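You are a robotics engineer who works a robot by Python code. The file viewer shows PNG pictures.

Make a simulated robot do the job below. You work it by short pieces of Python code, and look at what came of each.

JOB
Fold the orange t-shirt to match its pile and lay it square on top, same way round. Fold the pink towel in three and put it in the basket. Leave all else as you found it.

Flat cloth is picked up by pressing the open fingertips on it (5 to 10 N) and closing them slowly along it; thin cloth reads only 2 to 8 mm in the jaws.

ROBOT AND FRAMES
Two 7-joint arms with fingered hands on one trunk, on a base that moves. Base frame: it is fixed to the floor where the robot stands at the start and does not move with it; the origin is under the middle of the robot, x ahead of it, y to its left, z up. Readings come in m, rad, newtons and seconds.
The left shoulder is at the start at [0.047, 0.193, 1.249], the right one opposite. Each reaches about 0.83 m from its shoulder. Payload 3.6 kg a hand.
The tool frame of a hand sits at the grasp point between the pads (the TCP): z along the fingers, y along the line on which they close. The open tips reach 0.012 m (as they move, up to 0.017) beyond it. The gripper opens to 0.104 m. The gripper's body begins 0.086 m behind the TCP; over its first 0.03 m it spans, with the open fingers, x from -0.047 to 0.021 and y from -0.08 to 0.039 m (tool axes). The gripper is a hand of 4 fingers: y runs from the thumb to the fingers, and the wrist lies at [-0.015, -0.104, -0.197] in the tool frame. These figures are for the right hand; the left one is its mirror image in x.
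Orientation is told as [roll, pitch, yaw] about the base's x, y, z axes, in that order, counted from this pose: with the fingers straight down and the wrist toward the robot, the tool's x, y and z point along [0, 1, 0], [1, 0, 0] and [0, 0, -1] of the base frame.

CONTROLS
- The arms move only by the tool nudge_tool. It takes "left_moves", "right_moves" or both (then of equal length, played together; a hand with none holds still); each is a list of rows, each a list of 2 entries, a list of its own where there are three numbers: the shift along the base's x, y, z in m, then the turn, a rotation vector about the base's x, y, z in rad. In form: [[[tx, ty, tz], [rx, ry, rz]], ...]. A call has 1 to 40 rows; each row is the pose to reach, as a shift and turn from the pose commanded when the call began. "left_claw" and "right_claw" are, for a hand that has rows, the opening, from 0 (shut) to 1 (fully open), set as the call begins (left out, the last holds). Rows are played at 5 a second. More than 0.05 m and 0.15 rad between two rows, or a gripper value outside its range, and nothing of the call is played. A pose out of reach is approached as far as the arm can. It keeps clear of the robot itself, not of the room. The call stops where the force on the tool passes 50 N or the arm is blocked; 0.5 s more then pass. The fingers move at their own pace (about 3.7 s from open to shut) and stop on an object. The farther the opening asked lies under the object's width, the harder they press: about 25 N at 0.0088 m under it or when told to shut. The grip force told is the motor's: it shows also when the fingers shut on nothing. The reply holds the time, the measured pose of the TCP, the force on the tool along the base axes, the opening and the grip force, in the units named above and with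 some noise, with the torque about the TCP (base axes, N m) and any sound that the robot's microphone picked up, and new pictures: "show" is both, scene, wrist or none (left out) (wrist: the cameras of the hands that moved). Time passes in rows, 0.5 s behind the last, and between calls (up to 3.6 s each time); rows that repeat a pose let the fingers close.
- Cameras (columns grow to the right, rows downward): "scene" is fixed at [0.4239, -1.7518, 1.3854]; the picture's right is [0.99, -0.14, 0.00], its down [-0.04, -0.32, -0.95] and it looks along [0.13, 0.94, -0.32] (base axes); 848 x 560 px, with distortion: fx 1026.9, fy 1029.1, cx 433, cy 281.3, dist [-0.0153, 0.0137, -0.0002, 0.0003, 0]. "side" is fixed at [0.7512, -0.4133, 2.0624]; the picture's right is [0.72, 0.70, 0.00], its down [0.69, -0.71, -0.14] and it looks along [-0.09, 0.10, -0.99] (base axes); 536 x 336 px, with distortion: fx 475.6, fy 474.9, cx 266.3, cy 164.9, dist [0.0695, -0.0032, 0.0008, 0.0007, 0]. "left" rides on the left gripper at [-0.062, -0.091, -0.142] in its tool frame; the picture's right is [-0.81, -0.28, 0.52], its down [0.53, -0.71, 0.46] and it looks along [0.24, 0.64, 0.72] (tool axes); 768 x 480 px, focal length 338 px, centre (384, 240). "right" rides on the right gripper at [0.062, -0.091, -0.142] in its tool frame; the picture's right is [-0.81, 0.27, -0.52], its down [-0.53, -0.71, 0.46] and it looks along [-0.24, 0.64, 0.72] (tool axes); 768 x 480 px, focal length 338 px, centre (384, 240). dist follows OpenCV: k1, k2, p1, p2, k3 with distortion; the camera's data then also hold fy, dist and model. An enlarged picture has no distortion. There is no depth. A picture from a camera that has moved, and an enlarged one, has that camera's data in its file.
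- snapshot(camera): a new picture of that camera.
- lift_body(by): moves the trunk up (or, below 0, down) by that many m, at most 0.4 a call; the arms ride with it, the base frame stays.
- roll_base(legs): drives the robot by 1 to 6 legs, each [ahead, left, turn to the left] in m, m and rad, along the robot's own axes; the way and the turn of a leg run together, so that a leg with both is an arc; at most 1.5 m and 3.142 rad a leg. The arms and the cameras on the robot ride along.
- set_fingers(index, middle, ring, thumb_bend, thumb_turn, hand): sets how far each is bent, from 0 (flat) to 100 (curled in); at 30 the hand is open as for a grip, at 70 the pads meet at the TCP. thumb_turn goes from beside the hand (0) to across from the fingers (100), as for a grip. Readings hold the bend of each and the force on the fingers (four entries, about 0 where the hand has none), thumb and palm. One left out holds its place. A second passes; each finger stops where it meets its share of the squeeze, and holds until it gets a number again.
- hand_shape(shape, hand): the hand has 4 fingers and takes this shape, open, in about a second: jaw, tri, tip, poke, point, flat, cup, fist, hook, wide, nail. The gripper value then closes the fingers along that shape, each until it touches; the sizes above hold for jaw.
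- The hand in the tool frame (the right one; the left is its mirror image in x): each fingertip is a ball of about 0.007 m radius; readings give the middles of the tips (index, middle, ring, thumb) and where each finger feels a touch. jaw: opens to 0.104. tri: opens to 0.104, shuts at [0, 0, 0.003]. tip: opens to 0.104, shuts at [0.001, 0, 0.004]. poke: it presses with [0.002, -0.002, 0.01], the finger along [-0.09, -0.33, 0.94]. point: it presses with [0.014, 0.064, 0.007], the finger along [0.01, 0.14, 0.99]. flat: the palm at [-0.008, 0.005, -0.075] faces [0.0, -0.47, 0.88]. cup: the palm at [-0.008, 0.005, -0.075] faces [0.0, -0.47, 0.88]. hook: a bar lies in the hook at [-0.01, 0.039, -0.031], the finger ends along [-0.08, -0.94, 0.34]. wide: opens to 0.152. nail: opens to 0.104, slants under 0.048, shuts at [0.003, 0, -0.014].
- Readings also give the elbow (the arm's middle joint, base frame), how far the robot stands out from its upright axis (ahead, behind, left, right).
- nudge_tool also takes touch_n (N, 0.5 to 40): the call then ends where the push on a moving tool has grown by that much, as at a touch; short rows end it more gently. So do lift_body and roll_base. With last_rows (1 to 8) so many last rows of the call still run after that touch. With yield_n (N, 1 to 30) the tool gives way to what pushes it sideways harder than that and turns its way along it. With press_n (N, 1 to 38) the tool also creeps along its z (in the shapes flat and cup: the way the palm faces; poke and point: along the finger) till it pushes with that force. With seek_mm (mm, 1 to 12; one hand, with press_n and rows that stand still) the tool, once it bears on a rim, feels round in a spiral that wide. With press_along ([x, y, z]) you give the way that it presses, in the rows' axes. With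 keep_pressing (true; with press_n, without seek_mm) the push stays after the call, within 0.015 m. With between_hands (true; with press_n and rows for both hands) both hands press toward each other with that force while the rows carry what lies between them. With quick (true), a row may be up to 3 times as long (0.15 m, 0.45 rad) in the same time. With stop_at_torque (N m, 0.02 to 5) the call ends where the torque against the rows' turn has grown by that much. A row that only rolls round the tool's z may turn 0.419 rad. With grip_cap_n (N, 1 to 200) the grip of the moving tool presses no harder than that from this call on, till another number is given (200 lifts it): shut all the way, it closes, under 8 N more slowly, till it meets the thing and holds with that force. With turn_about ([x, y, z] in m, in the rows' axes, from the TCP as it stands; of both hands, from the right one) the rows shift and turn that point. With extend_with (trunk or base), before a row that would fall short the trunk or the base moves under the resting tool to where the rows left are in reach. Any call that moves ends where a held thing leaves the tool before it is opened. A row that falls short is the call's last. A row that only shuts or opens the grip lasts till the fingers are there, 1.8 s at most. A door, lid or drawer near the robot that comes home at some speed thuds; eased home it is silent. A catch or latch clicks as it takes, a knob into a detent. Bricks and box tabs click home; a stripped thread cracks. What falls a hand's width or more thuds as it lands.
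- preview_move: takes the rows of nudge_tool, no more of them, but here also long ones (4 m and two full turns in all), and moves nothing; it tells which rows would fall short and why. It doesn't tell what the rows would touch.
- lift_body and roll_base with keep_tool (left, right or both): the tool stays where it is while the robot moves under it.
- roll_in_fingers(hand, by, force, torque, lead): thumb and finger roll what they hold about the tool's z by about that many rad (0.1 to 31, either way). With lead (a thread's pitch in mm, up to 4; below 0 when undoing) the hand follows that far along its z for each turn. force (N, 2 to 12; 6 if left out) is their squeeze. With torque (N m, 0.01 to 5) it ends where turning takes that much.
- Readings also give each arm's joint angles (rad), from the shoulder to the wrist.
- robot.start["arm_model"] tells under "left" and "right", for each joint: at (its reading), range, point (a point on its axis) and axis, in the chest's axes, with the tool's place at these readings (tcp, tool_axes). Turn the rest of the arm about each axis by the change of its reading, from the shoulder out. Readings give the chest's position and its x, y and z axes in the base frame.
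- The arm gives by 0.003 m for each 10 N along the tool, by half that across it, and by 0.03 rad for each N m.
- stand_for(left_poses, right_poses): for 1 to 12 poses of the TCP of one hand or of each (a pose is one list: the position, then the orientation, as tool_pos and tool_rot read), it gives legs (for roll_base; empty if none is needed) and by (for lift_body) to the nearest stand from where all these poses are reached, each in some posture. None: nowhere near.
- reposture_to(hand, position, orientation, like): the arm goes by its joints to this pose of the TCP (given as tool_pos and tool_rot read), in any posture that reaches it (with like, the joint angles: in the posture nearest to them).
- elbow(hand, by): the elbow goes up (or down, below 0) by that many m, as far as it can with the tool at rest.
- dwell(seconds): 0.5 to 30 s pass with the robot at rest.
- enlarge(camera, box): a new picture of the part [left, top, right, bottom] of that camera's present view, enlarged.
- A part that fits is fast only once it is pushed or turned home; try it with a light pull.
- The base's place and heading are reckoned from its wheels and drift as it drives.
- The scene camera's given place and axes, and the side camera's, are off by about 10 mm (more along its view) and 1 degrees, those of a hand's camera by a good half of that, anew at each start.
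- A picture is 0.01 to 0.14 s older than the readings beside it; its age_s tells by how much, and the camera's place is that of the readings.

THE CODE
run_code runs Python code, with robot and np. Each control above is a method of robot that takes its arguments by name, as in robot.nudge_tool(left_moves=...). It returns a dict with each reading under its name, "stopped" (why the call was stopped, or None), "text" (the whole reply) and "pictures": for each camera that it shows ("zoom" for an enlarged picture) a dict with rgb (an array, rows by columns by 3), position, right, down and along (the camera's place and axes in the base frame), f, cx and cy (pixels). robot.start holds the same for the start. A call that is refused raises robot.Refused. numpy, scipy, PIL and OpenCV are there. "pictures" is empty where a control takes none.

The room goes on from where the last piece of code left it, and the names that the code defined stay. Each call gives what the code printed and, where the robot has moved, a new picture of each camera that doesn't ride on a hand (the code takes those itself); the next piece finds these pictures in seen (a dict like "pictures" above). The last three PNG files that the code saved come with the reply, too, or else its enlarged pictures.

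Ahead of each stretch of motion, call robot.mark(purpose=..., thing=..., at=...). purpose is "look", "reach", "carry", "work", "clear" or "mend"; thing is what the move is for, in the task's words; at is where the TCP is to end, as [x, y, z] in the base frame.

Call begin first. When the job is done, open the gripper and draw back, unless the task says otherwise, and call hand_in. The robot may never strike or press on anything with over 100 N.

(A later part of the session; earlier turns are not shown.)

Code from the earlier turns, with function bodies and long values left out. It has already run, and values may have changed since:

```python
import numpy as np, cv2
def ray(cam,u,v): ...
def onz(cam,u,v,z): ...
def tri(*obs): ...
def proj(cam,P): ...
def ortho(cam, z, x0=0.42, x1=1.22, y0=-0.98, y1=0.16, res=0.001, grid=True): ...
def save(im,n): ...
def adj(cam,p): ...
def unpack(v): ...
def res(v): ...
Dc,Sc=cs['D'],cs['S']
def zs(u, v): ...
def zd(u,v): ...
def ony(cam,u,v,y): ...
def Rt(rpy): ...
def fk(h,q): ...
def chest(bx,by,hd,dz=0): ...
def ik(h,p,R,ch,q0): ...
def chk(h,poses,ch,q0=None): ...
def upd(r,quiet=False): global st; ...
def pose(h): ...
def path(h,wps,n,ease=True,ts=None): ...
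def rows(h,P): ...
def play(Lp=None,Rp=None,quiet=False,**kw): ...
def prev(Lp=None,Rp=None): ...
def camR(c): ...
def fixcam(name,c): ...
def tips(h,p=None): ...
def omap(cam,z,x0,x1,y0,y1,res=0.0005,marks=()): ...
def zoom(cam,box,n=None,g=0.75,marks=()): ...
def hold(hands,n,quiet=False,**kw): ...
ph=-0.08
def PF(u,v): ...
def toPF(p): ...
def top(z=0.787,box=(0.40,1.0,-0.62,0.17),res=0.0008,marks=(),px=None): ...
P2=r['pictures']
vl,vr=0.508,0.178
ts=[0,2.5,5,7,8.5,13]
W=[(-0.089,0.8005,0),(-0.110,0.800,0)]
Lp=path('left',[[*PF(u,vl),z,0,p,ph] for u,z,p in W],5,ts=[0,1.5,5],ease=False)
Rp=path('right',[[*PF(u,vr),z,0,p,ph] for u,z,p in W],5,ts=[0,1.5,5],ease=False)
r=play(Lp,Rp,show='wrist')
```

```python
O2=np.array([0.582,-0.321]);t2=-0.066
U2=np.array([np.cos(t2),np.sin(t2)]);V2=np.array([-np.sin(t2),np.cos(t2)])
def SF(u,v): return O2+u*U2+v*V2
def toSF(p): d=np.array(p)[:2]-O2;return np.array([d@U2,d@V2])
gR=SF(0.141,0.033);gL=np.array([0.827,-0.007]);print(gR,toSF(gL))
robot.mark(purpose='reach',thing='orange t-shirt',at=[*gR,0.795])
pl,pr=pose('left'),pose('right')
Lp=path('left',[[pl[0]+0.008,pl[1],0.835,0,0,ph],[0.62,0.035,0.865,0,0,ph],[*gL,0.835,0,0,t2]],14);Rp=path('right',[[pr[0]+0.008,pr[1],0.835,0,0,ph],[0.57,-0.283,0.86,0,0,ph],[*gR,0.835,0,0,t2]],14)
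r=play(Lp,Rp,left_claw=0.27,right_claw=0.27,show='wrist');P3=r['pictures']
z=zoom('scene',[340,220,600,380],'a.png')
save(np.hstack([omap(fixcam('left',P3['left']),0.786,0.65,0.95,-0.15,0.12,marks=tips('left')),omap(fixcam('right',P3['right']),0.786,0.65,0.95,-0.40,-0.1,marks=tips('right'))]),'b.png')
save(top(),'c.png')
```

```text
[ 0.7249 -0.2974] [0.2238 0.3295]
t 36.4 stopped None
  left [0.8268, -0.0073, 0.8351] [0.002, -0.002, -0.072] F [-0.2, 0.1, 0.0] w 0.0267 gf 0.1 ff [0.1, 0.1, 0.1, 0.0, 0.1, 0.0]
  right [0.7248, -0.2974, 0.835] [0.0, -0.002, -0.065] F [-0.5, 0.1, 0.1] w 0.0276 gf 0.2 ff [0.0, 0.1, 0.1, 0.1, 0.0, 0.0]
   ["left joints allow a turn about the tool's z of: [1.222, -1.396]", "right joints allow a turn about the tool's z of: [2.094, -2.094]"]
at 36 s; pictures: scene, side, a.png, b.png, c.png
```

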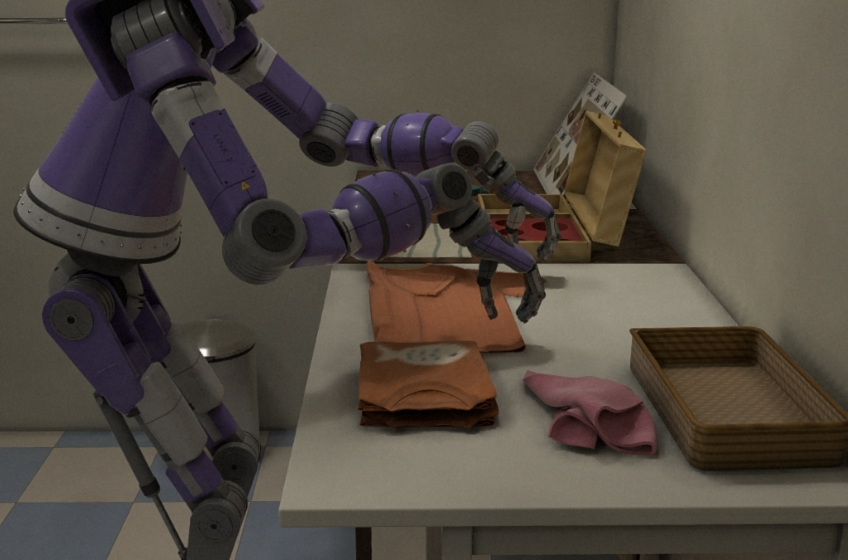

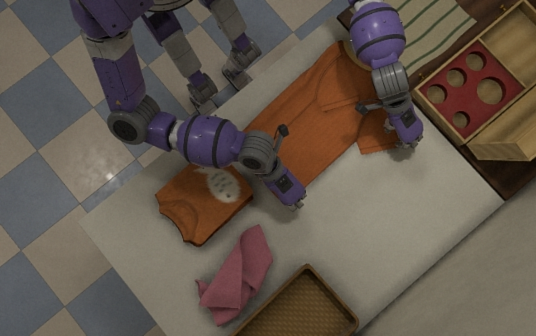

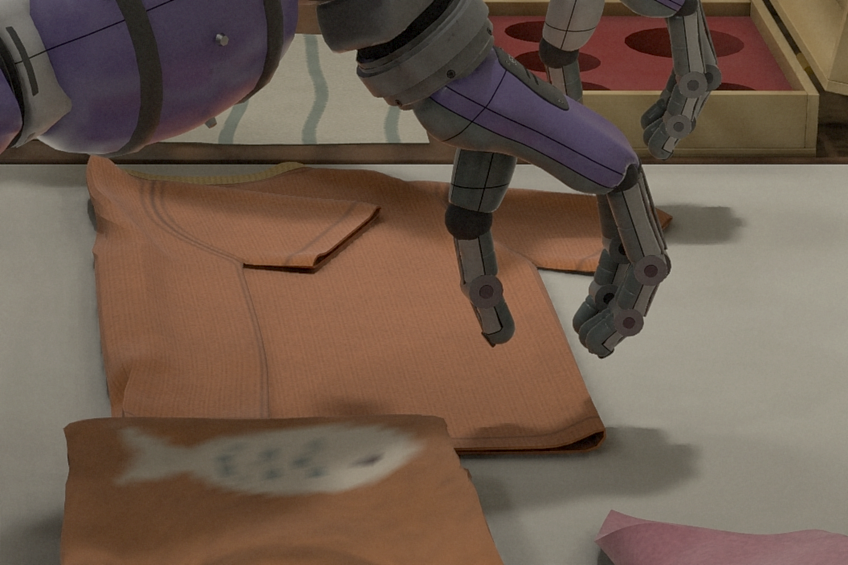

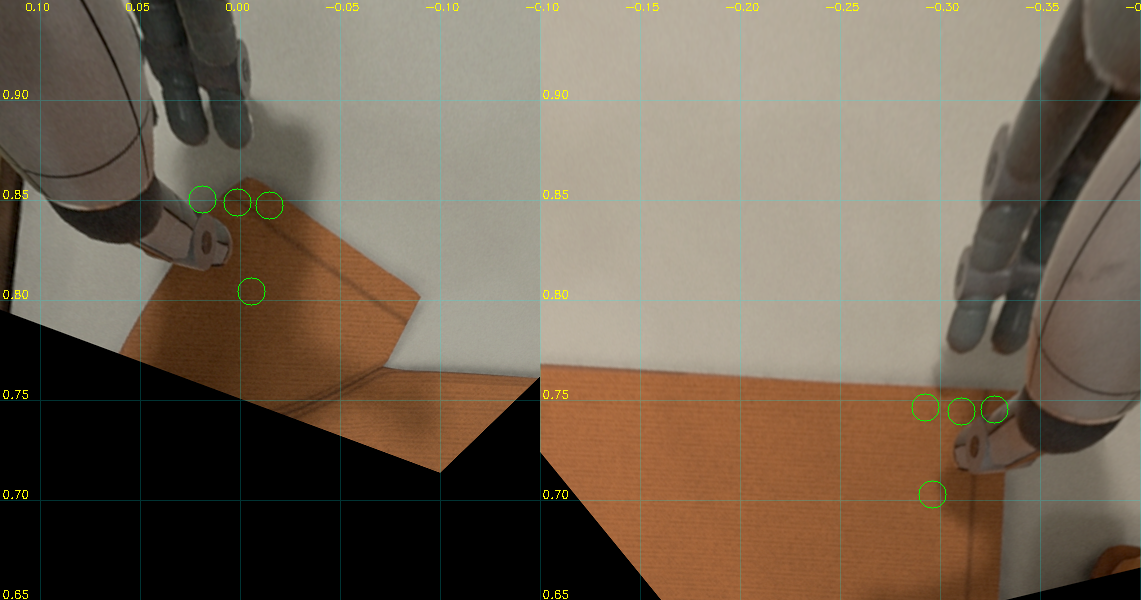

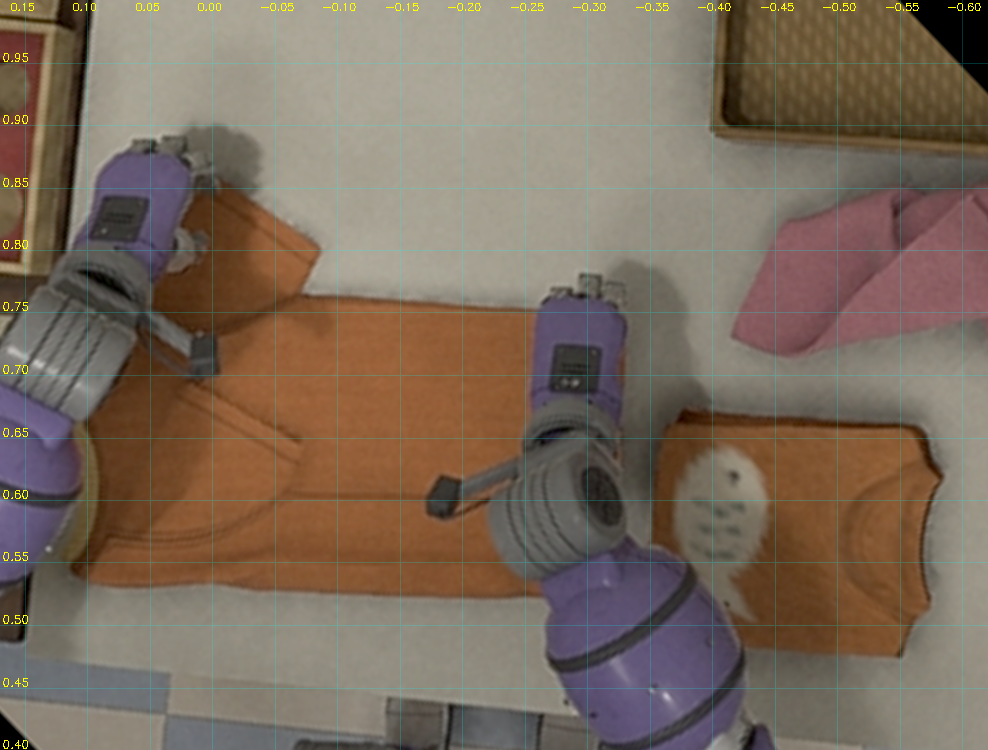

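```python
gR=SF(0.144,0.033);gL=np.array([0.830,-0.007])
r=play(path('left',[[*gL,0.797,0,0,t2]],3),path('right',[[*gR,0.797,0,0,t2]],3),quiet=True)
r=hold(['left','right'],4,press_n=7)
if min(r['left_contact_force'][2],r['right_contact_force'][2])<5: r=hold(['left','right'],3,press_n=7)
r=hold(['left','right'],5,press_n=7,left_claw=0,right_claw=0,show='wrist')
print(r['left_fingertips'],r['right_fingertips'])
z=zoom('scene',[440,250,590,370],'a.png')
z=zoom('left',[290,220,490,380],'b.png');z=zoom('right',[280,220,480,380],'c.png')
```

```text
t 38.7 stopped None
  left [0.8306, -0.0072, 0.7942] [0.0, -0.007, -0.063] F [-0.9, 0.4, 7.0] w 0.0308 gf 1.4 ff [0.1, 0.1, 0.1, 0.0, 0.1, 0.0]
  right [0.7279, -0.2975, 0.793] [0.002, 0.005, -0.064] F [-1.2, 0.3, 8.3] w 0.0278 gf 0.1 ff [0.0, 0.0, 0.0, 0.0, 0.0, 0.1]
   ["left joints allow a turn about the tool's z of: [1.047, -1.222]", "right joints allow a turn about the tool's z of: [1.92, -1.745]"]
t 41.5 stopped stopped in row 4 (left hand): the held thing left the tool; the commanded pose is now the measured one
  left [0.832, -0.0066, 0.7954] [-0.003, -0.012, -0.063] F [0.2, 1.2, 3.8] w 0.0 gf 0.1 ff [0.0, 0.1, 0.0, 0.0, 0.0, 0.0]
  right [0.7286, -0.2977, 0.7938] [0.0, 0.003, -0.064] F [-0.9, -0.4, 2.3] w 0.0 gf 24.8 ff [0.0, 0.0, 0.0, 0.0, 0.0, 0.1]
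   ["left joints allow a turn about the tool's z of: [1.047, -1.222]", "right joints allow a turn about the tool's z of: [1.92, -1.745]", 'stopped in row 4 (left hand): the held thing left the tool; the commanded pose is now the measured one']
[[-0.0071, 0.0089, 0.005], [0.0108, 0.0023, 0.0058], [0.0288, 0.0005, -0.0001], [-0.0005, 0.0013, 0.0012]] [[0.0072, 0.0034, 0.0047], [-0.0099, 0.0032, 0.0038], [-0.0274, 0.0009, 0.001], [-0.0006, -0.0073, 0.0029]]
at 43 s; pictures: scene, side, a.png, b.png, c.png
```

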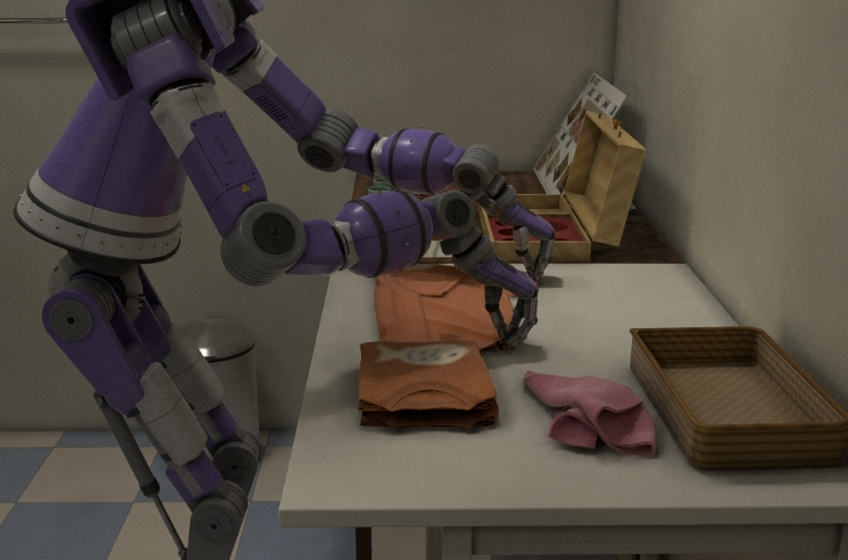

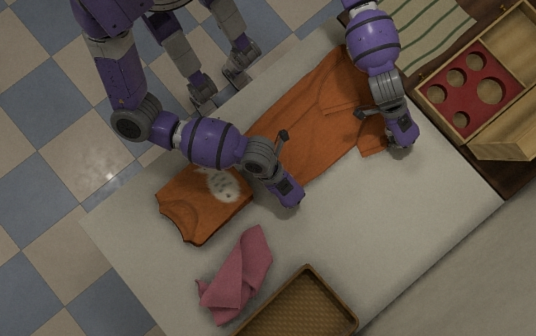

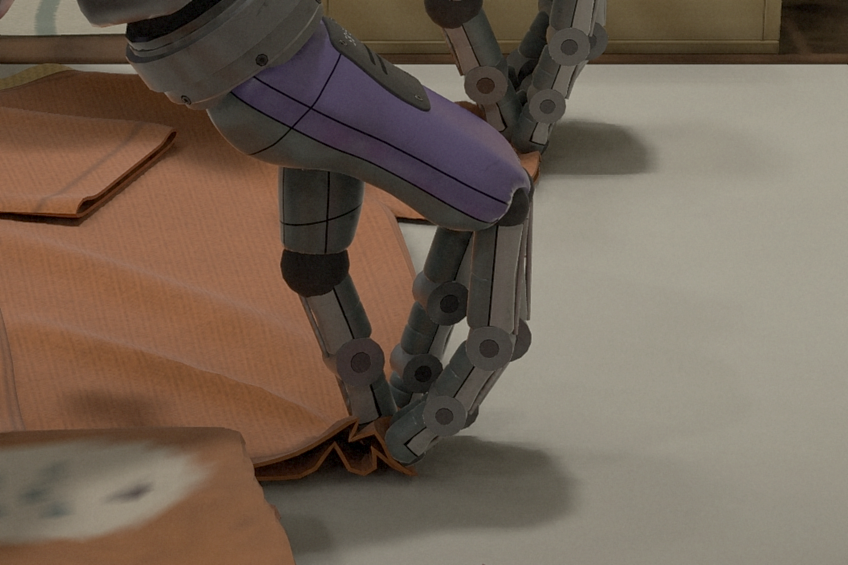

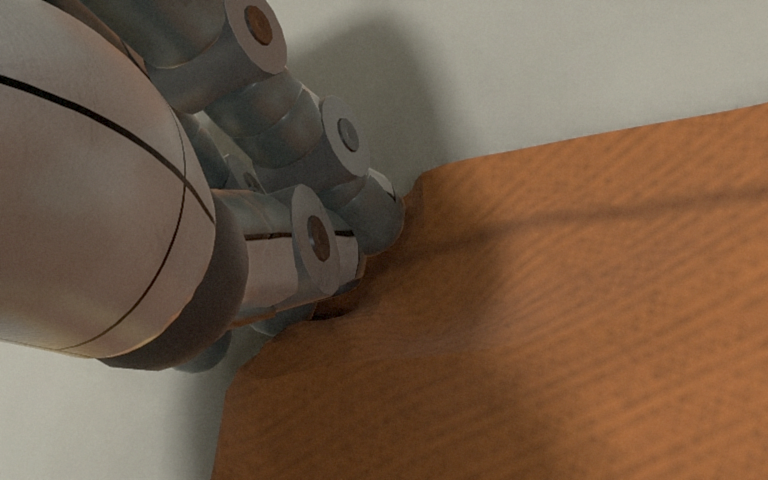

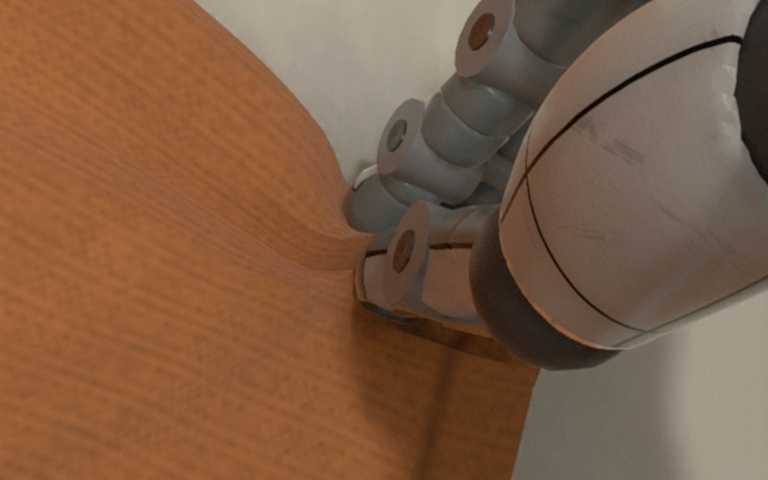

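```python
robot.mark(purpose='work',thing='orange t-shirt',at=[0.62,-0.29,0.805])
pl,pr=pose('left'),pose('right')
r=play(path('left',[[pl[0]-0.006,pl[1],0.828,0,0,t2]],3),path('right',[[pr[0]-0.003,pr[1],0.812,0,0,t2]],3),left_claw=0,right_claw=0,show='wrist')
print(r['left_fingertips'],r['right_fingertips'])
z=zoom('scene',[440,240,590,360],'a.png')
z=zoom('left',[250,180,550,420],'b.png');z=zoom('right',[240,180,540,420],'c.png')
```

```text
t 43.8 stopped None
  left [0.8254, -0.0068, 0.8257] [-0.002, 0.003, -0.063] F [0.1, 0.0, -0.1] w 0.0 gf 10.9 ff [0.0, 0.0, 0.0, 0.1, 0.1, 0.0]
  right [0.7253, -0.2979, 0.8108] [0.002, 0.005, -0.064] F [-0.4, 0.0, -0.7] w 0.0 gf 24.9 ff [0.1, 0.1, 0.0, 0.0, 0.0, 0.1]
   ["left joints allow a turn about the tool's z of: [1.222, -1.396]", "right joints allow a turn about the tool's z of: [2.094, -1.92]"]
[[-0.008, 0.0036, 0.0048], [0.0113, 0.0006, 0.0039], [0.0288, 0.0005, -0.0001], [0.0008, 0.0051, 0.0004]] [[0.0072, 0.0034, 0.0047], [-0.0067, 0.0044, 0.0048], [-0.0274, 0.0009, 0.001], [-0.0002, -0.0068, 0.0026]]
at 44 s; pictures: scene, side, a.png, b.png, c.png
```

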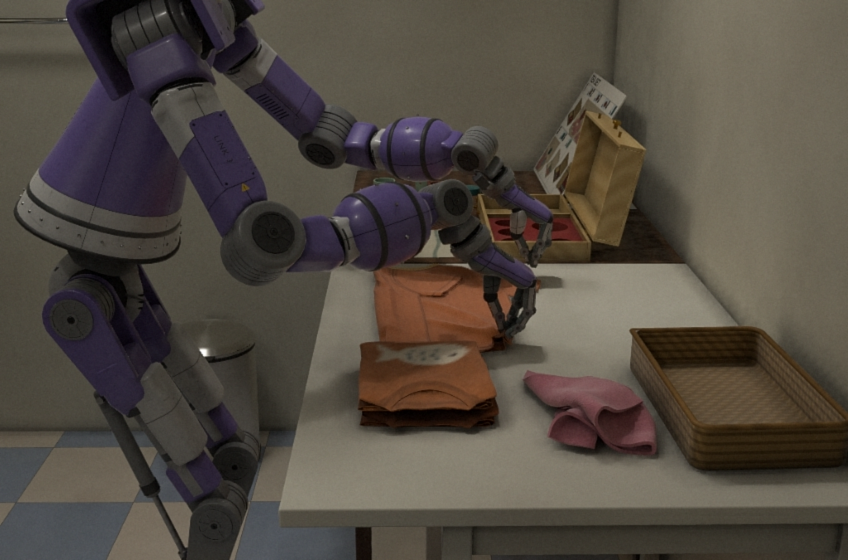

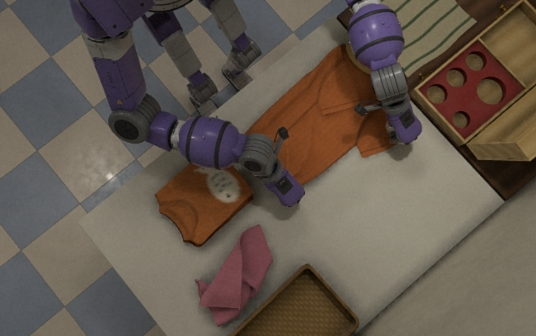

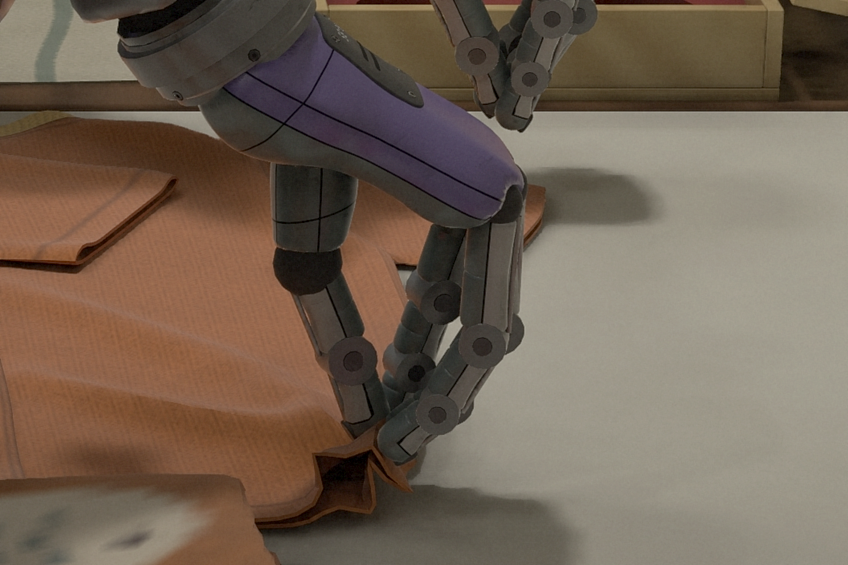

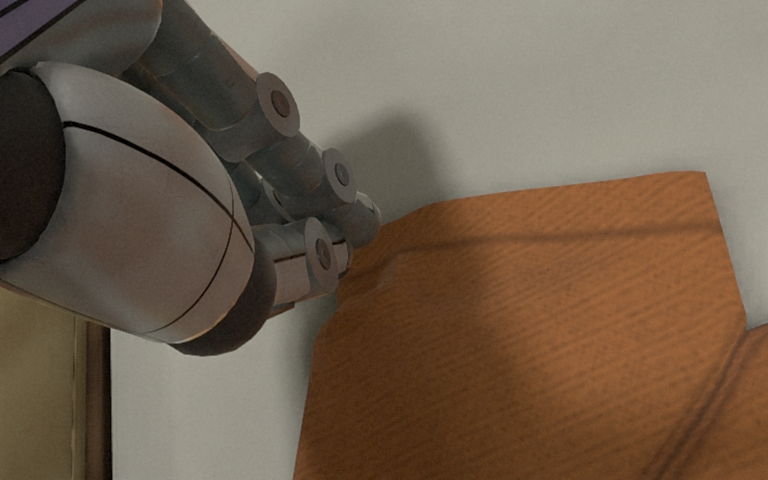

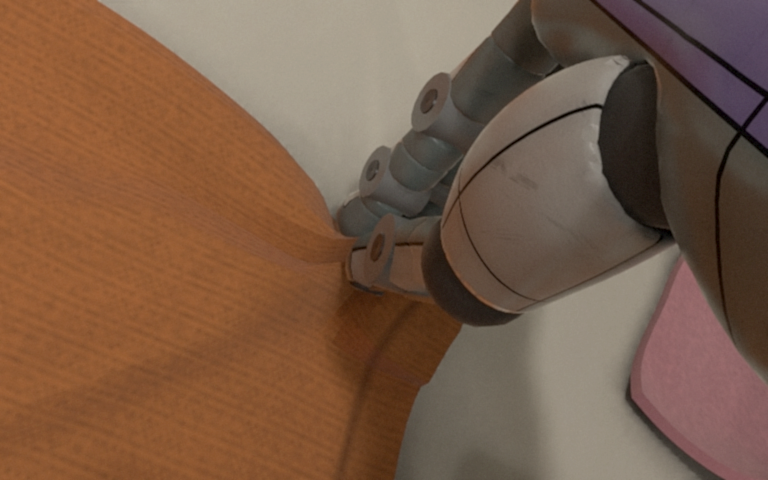

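```python
P4=r['pictures']
save(omap(fixcam('left',P4['left']),0.786,0.65,0.95,-0.15,0.12,marks=tips('left')),'a.png')
save(top(),'b.png')
```

```text
at 44 s; pictures: a.png, b.png
```

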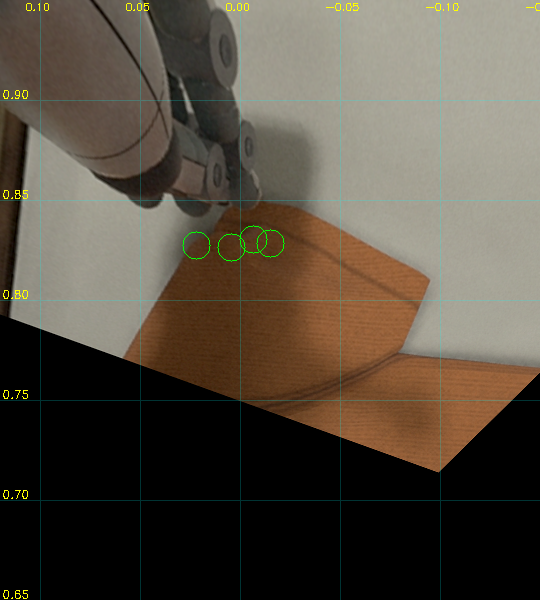

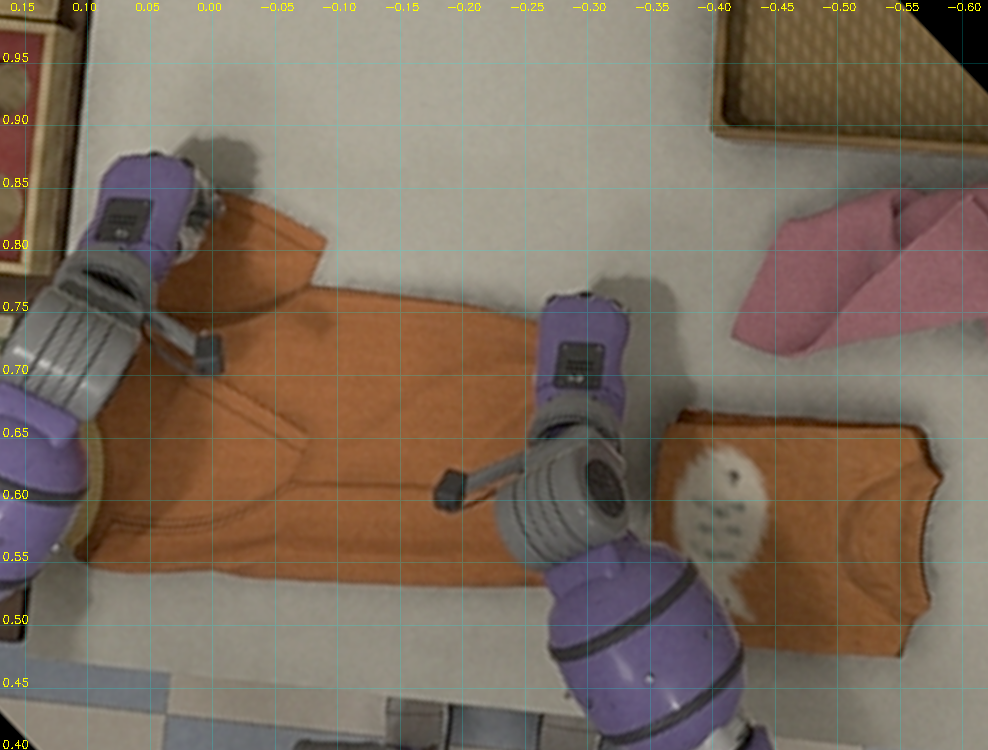

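```python
robot.mark(purpose='mend',thing='orange t-shirt',at=[0.811,-0.012,0.795])
r=play(path('left',[[0.814,-0.011,0.821,0,0,t2],[0.811,-0.012,0.810,0,0,t2],[0.811,-0.012,0.797,0,0,t2]],9,ts=[0,5,7.5,9],ease=False),left_claw=0.40)
print(r['left_fingertips'])
r=hold(['left'],4,press_n=6)
r=hold(['left'],7,press_n=6,left_claw=0,grip_cap_n=12,show='wrist')
print(r['left_fingertips'])
z=zoom('scene',[440,240,590,360],'a.png')
z=zoom('left',[250,180,550,420],'b.png')
```

```text
t 46.7 stopped None
  left [0.8107, -0.0125, 0.7963] [0.002, 0.005, -0.068] F [0.1, 0.0, 0.1] w 0.0421 gf 0.0 ff [0.0, 0.0, 0.1, 0.0, 0.0, 0.0]
  right [0.7254, -0.2978, 0.8105] [0.002, 0.005, -0.064] F [-0.3, 0.2, -0.5] w 0.0 gf 24.8 ff [0.1, 0.0, 0.0, 0.1, 0.0, 0.1]
   ["left joints allow a turn about the tool's z of: [1.222, -1.396]"]
[[-0.0053, 0.0277, 0.0043], [0.0113, 0.028, 0.0039], [0.0282, 0.0279, 0.0004], [-0.0004, -0.0292, 0.0034]]
t 48.0 stopped None
  left [0.8121, -0.0126, 0.7945] [0.002, -0.004, -0.068] F [-1.0, 1.3, 6.9] w 0.0412 gf 0.2 ff [0.0, 0.1, 0.0, 0.1, 0.0, 0.1]
  right [0.7248, -0.2977, 0.8104] [0.002, 0.005, -0.064] F [-0.5, 0.2, -0.6] w 0.0 gf 25.2 ff [0.0, 0.0, 0.1, 0.1, 0.0, 0.0]
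   ["left joints allow a turn about the tool's z of: [1.222, -1.396]"]
t 51.3 stopped None
  left [0.8111, -0.0138, 0.795] [0.0, 0.002, -0.068] F [-0.6, -0.5, 6.6] w 0.0 gf 12.3 ff [0.1, 0.0, 0.0, 0.0, 0.1, 0.0]
  right [0.7251, -0.2979, 0.8108] [0.002, 0.003, -0.064] F [-0.3, -0.1, -0.4] w 0.0 gf 25.2 ff [0.1, 0.0, 0.0, 0.0, 0.0, 0.0]
   ["left joints allow a turn about the tool's z of: [1.222, -1.396]"]
[[-0.0039, 0.004, 0.0036], [0.0113, 0.0037, 0.0036], [0.0283, 0.0003, 0.0005], [0.0013, -0.0112, 0.0046]]
at 51 s; pictures: scene, side, a.png, b.png
```

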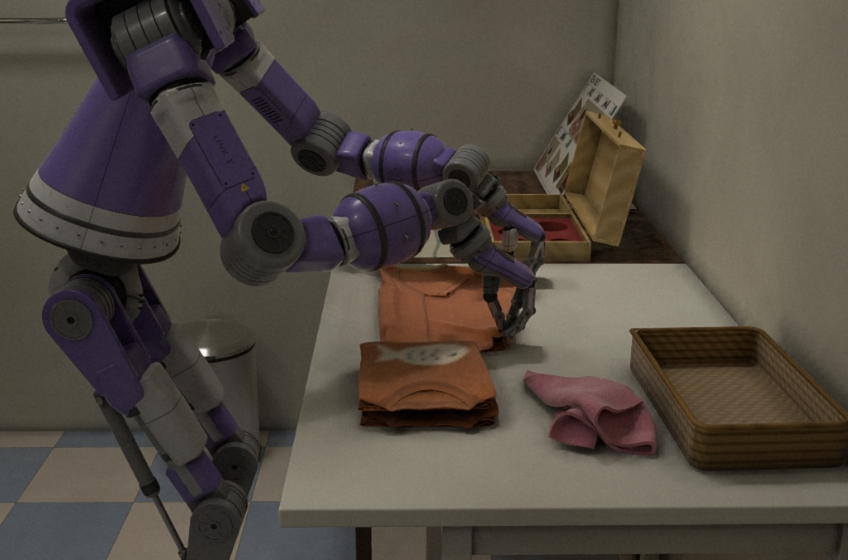

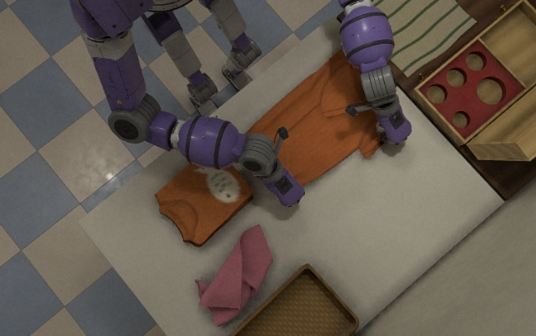

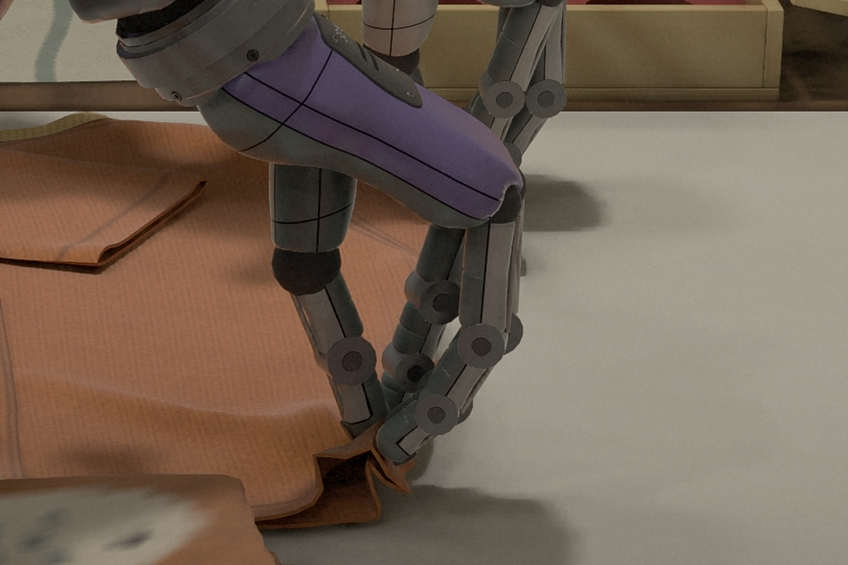

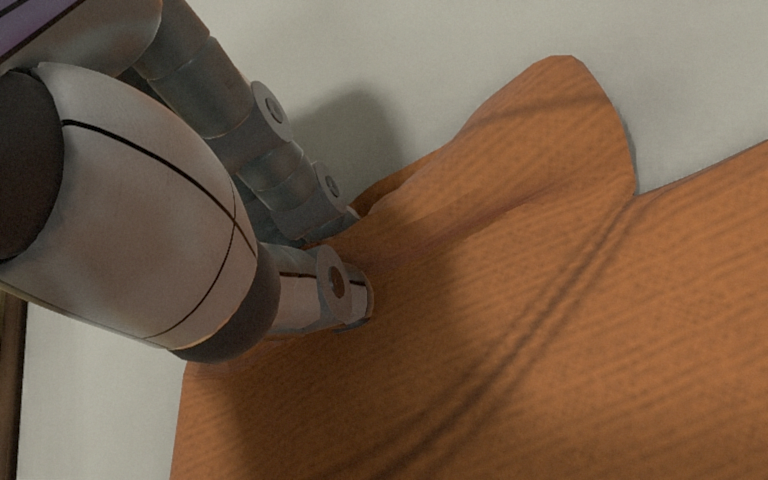

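```python
save(top(),'a.png')
z=zoom('scene',[350,240,590,370],'b.png')
```

```text
at 51 s; pictures: a.png, b.png
```

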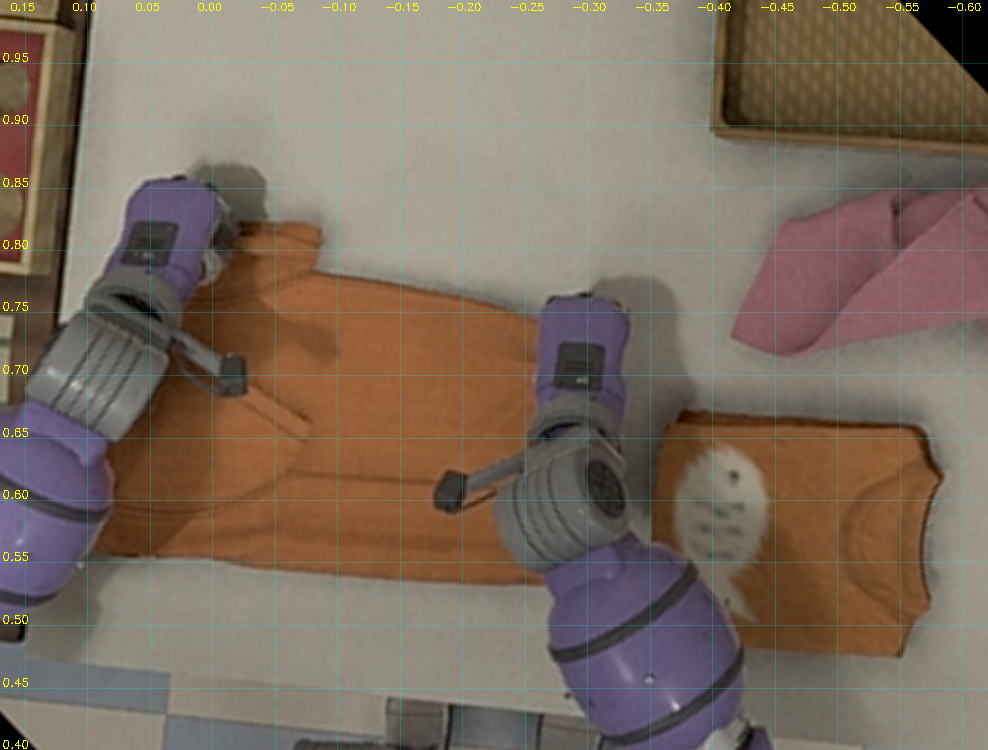

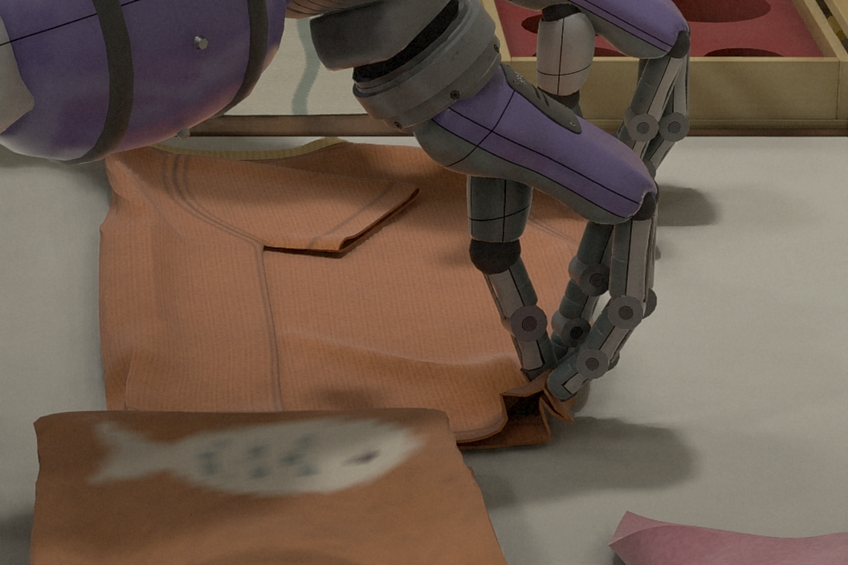

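```python
aL,aR=toPF(pose('left')),toPF(pose('right'));print(aL,aR)
robot.mark(purpose='work',thing='orange t-shirt',at=[*PF(0.021,aL[1]),0.814])
WL=[(0.190,0.825,-0.05),(0.160,0.858,-0.18),(0.110,0.872,-0.35),(0.058,0.855,-0.52),(0.021,0.815,-0.65)]
WR=[(0.134,0.816,-0.05),(0.124,0.825,-0.18),(0.105,0.830,-0.35),(0.083,0.824,-0.52),(0.066,0.809,-0.65)]
ts=[0,1,2,3,4,5]
Lp=path('left',[[*PF(u,aL[1]),z,0,p,ph] for u,z,p in WL],16,ts=ts);Rp=path('right',[[*PF(u,aR[1]),z,0,p,ph] for u,z,p in WR],16,ts=ts)
r=play(Lp,Rp,show='wrist')
z=zoom('scene',[340,220,580,380],'a.png')
save(np.vstack([r['pictures']['left']['rgb'],r['pictures']['right']['rgb']]),'b.png')
save(top(),'c.png')
```

```text
[0.1989 0.4676] [0.1358 0.1775]
t 55.0 stopped None
  left [0.6338, 0.0018, 0.8112] [0.002, -0.651, -0.082] F [-0.1, 0.2, -0.3] w 0.0 gf 11.7 ff [0.0, 0.0, 0.0, 0.0, 0.0, 0.0]
  right [0.656, -0.2922, 0.8094] [0.005, -0.649, -0.087] F [-0.1, 0.0, 0.4] w 0.0 gf 25.2 ff [0.1, 0.0, 0.0, 0.1, 0.1, 0.1]
   ["left joints allow a turn about the tool's z of: [2.094, -0.698]", "right joints allow a turn about the tool's z of: [0.524, -2.094]"]
at 55 s; pictures: scene, side, a.png, b.png, c.png
```

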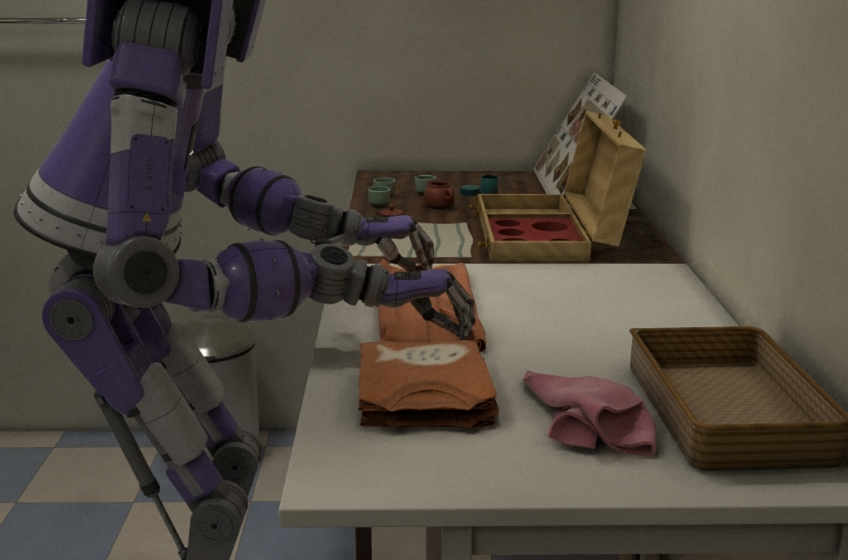

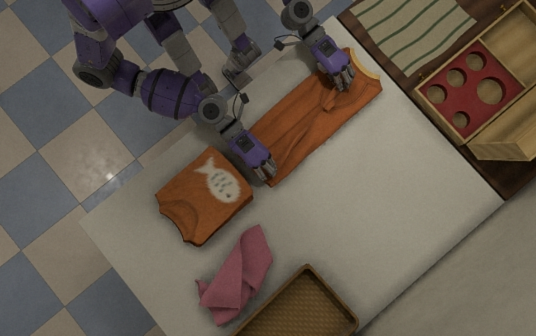

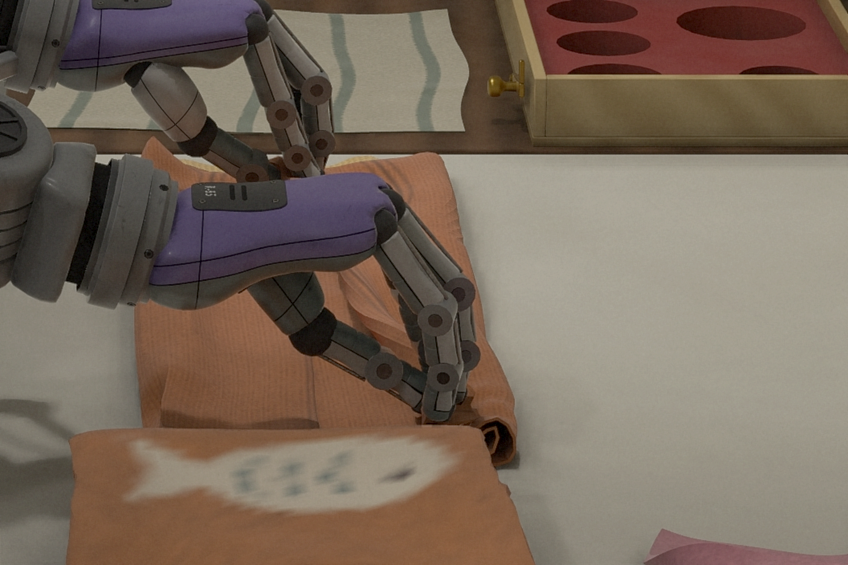

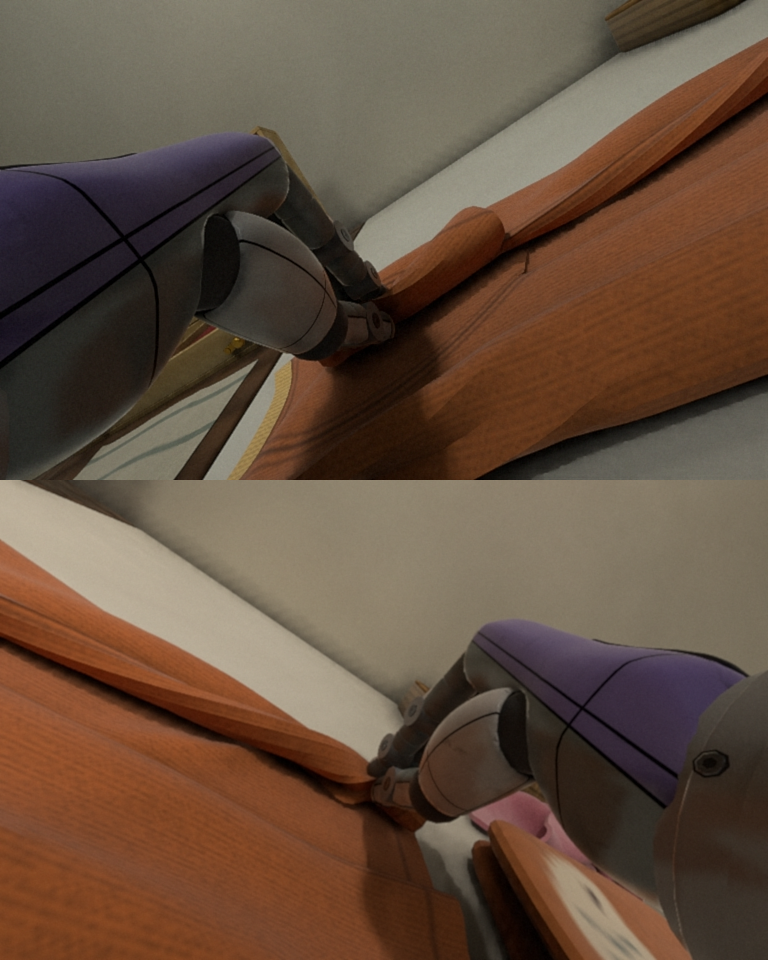

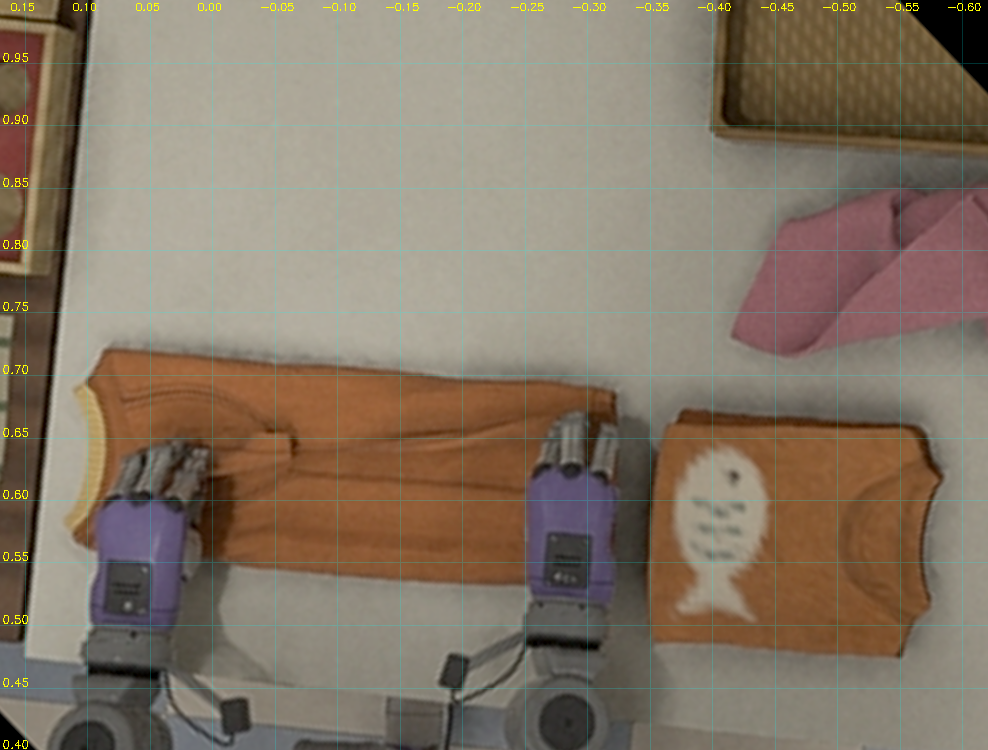

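```python
robot.mark(purpose='clear',thing='orange t-shirt',at=[*PF(-0.045,aL[1]),0.845])
WL=[(0.017,0.814,-0.5),(0.005,0.812,-0.25),(-0.022,0.811,-0.05),(-0.04,0.822,0),(-0.048,0.85,0)]
WR=[(0.063,0.809,-0.5),(0.052,0.807,-0.25),(0.025,0.806,-0.05),(0.006,0.815,0),(0.0,0.85,0)]
ts=[0,2,4.5,8,10.5,13]
Lp=path('left',[[*PF(u,aL[1]),z,0,p,ph] for u,z,p in WL],13,ts=ts,ease=False);Rp=path('right',[[*PF(u,aR[1]),z,0,p,ph] for u,z,p in WR],13,ts=ts,ease=False)
r=play(Lp,Rp,left_claw=0.28,right_claw=0.28,show='wrist')
z=zoom('scene',[340,220,580,380],'a.png')
save(np.vstack([r['pictures']['left']['rgb'],r['pictures']['right']['rgb']]),'b.png')
save(top(),'c.png')
```

```text
t 58.3 stopped None
  left [0.5652, 0.006, 0.8505] [0.0, -0.004, -0.079] F [-0.1, 0.2, -0.1] w 0.0304 gf 0.1 ff [0.2, 0.1, 0.0, 0.1, 0.0, 0.0]
  right [0.5891, -0.2874, 0.8496] [0.0, -0.007, -0.08] F [-0.3, 0.3, 0.0] w 0.0301 gf 0.0 ff [0.0, 0.1, 0.0, 0.0, 0.1, 0.0]
   ["left joints allow a turn about the tool's z of: [4.887, -1.222]", "right joints allow a turn about the tool's z of: [1.396, -4.189]"]
at 58 s; pictures: scene, side, a.png, b.png, c.png
```

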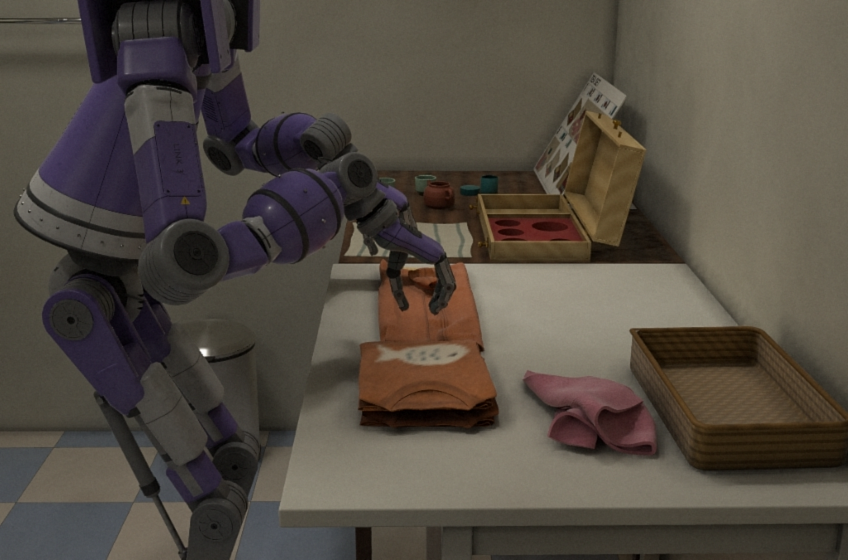

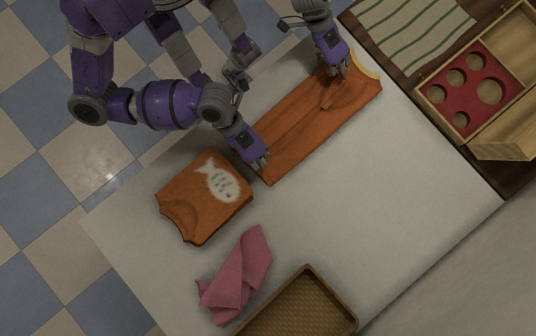

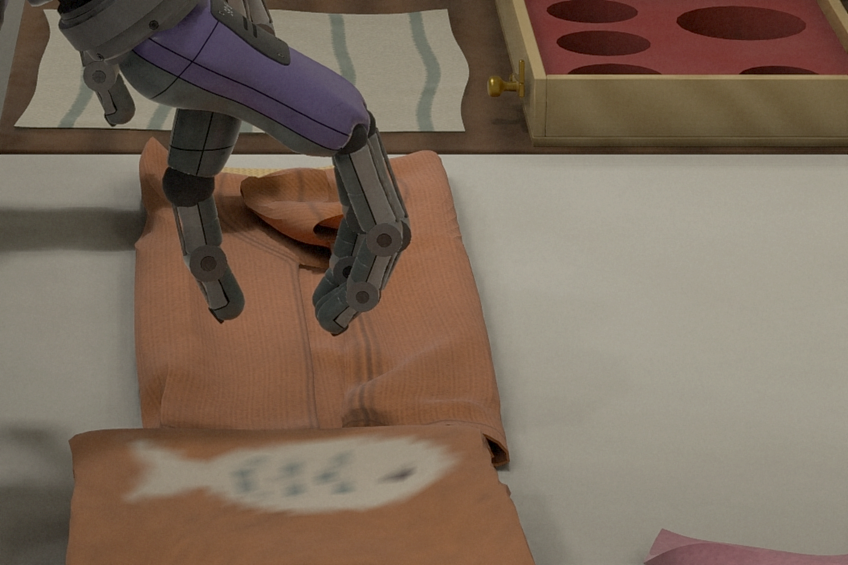

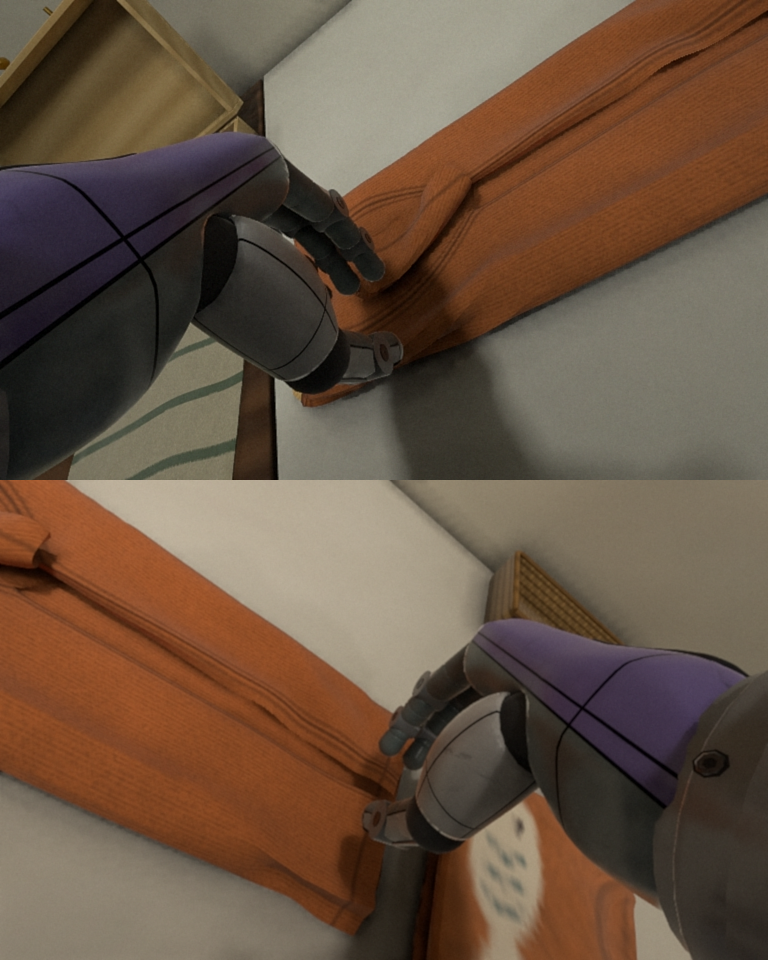

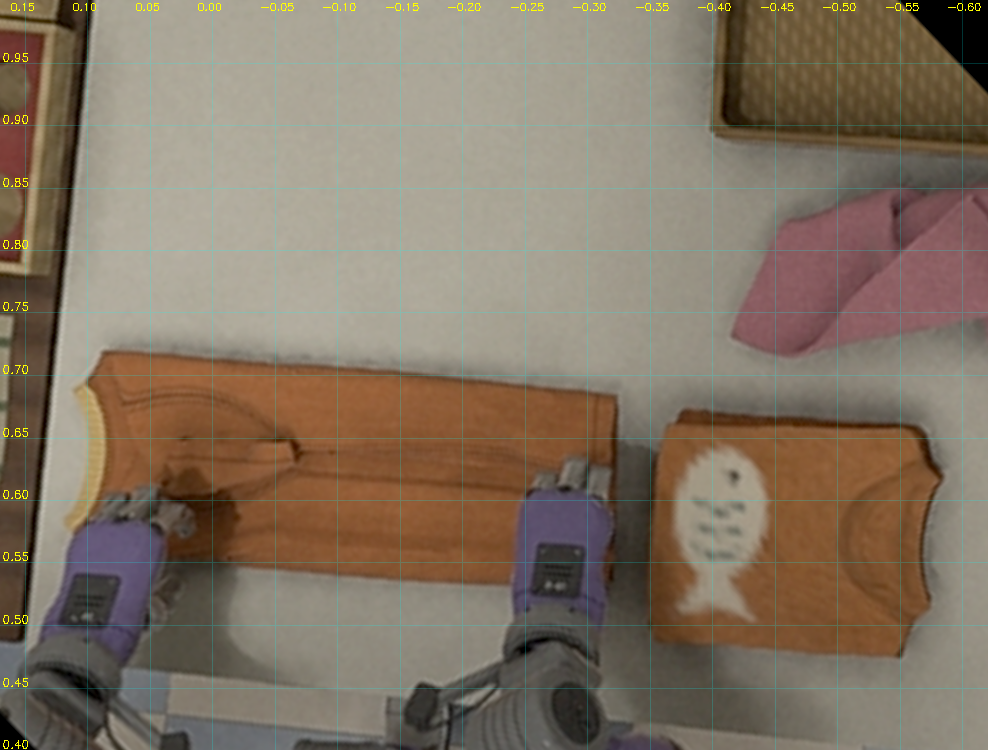

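```python
P5=r['pictures']
z=zoom('left',[320,130,520,330],'a.png',g=0.6)
z=zoom('scene',[375,250,475,315],'b.png',g=0.65)
z=zoom('side',[295,45,385,135],'c.png',g=0.65)
```

```text
at 58 s; pictures: a.png, b.png, c.png
```

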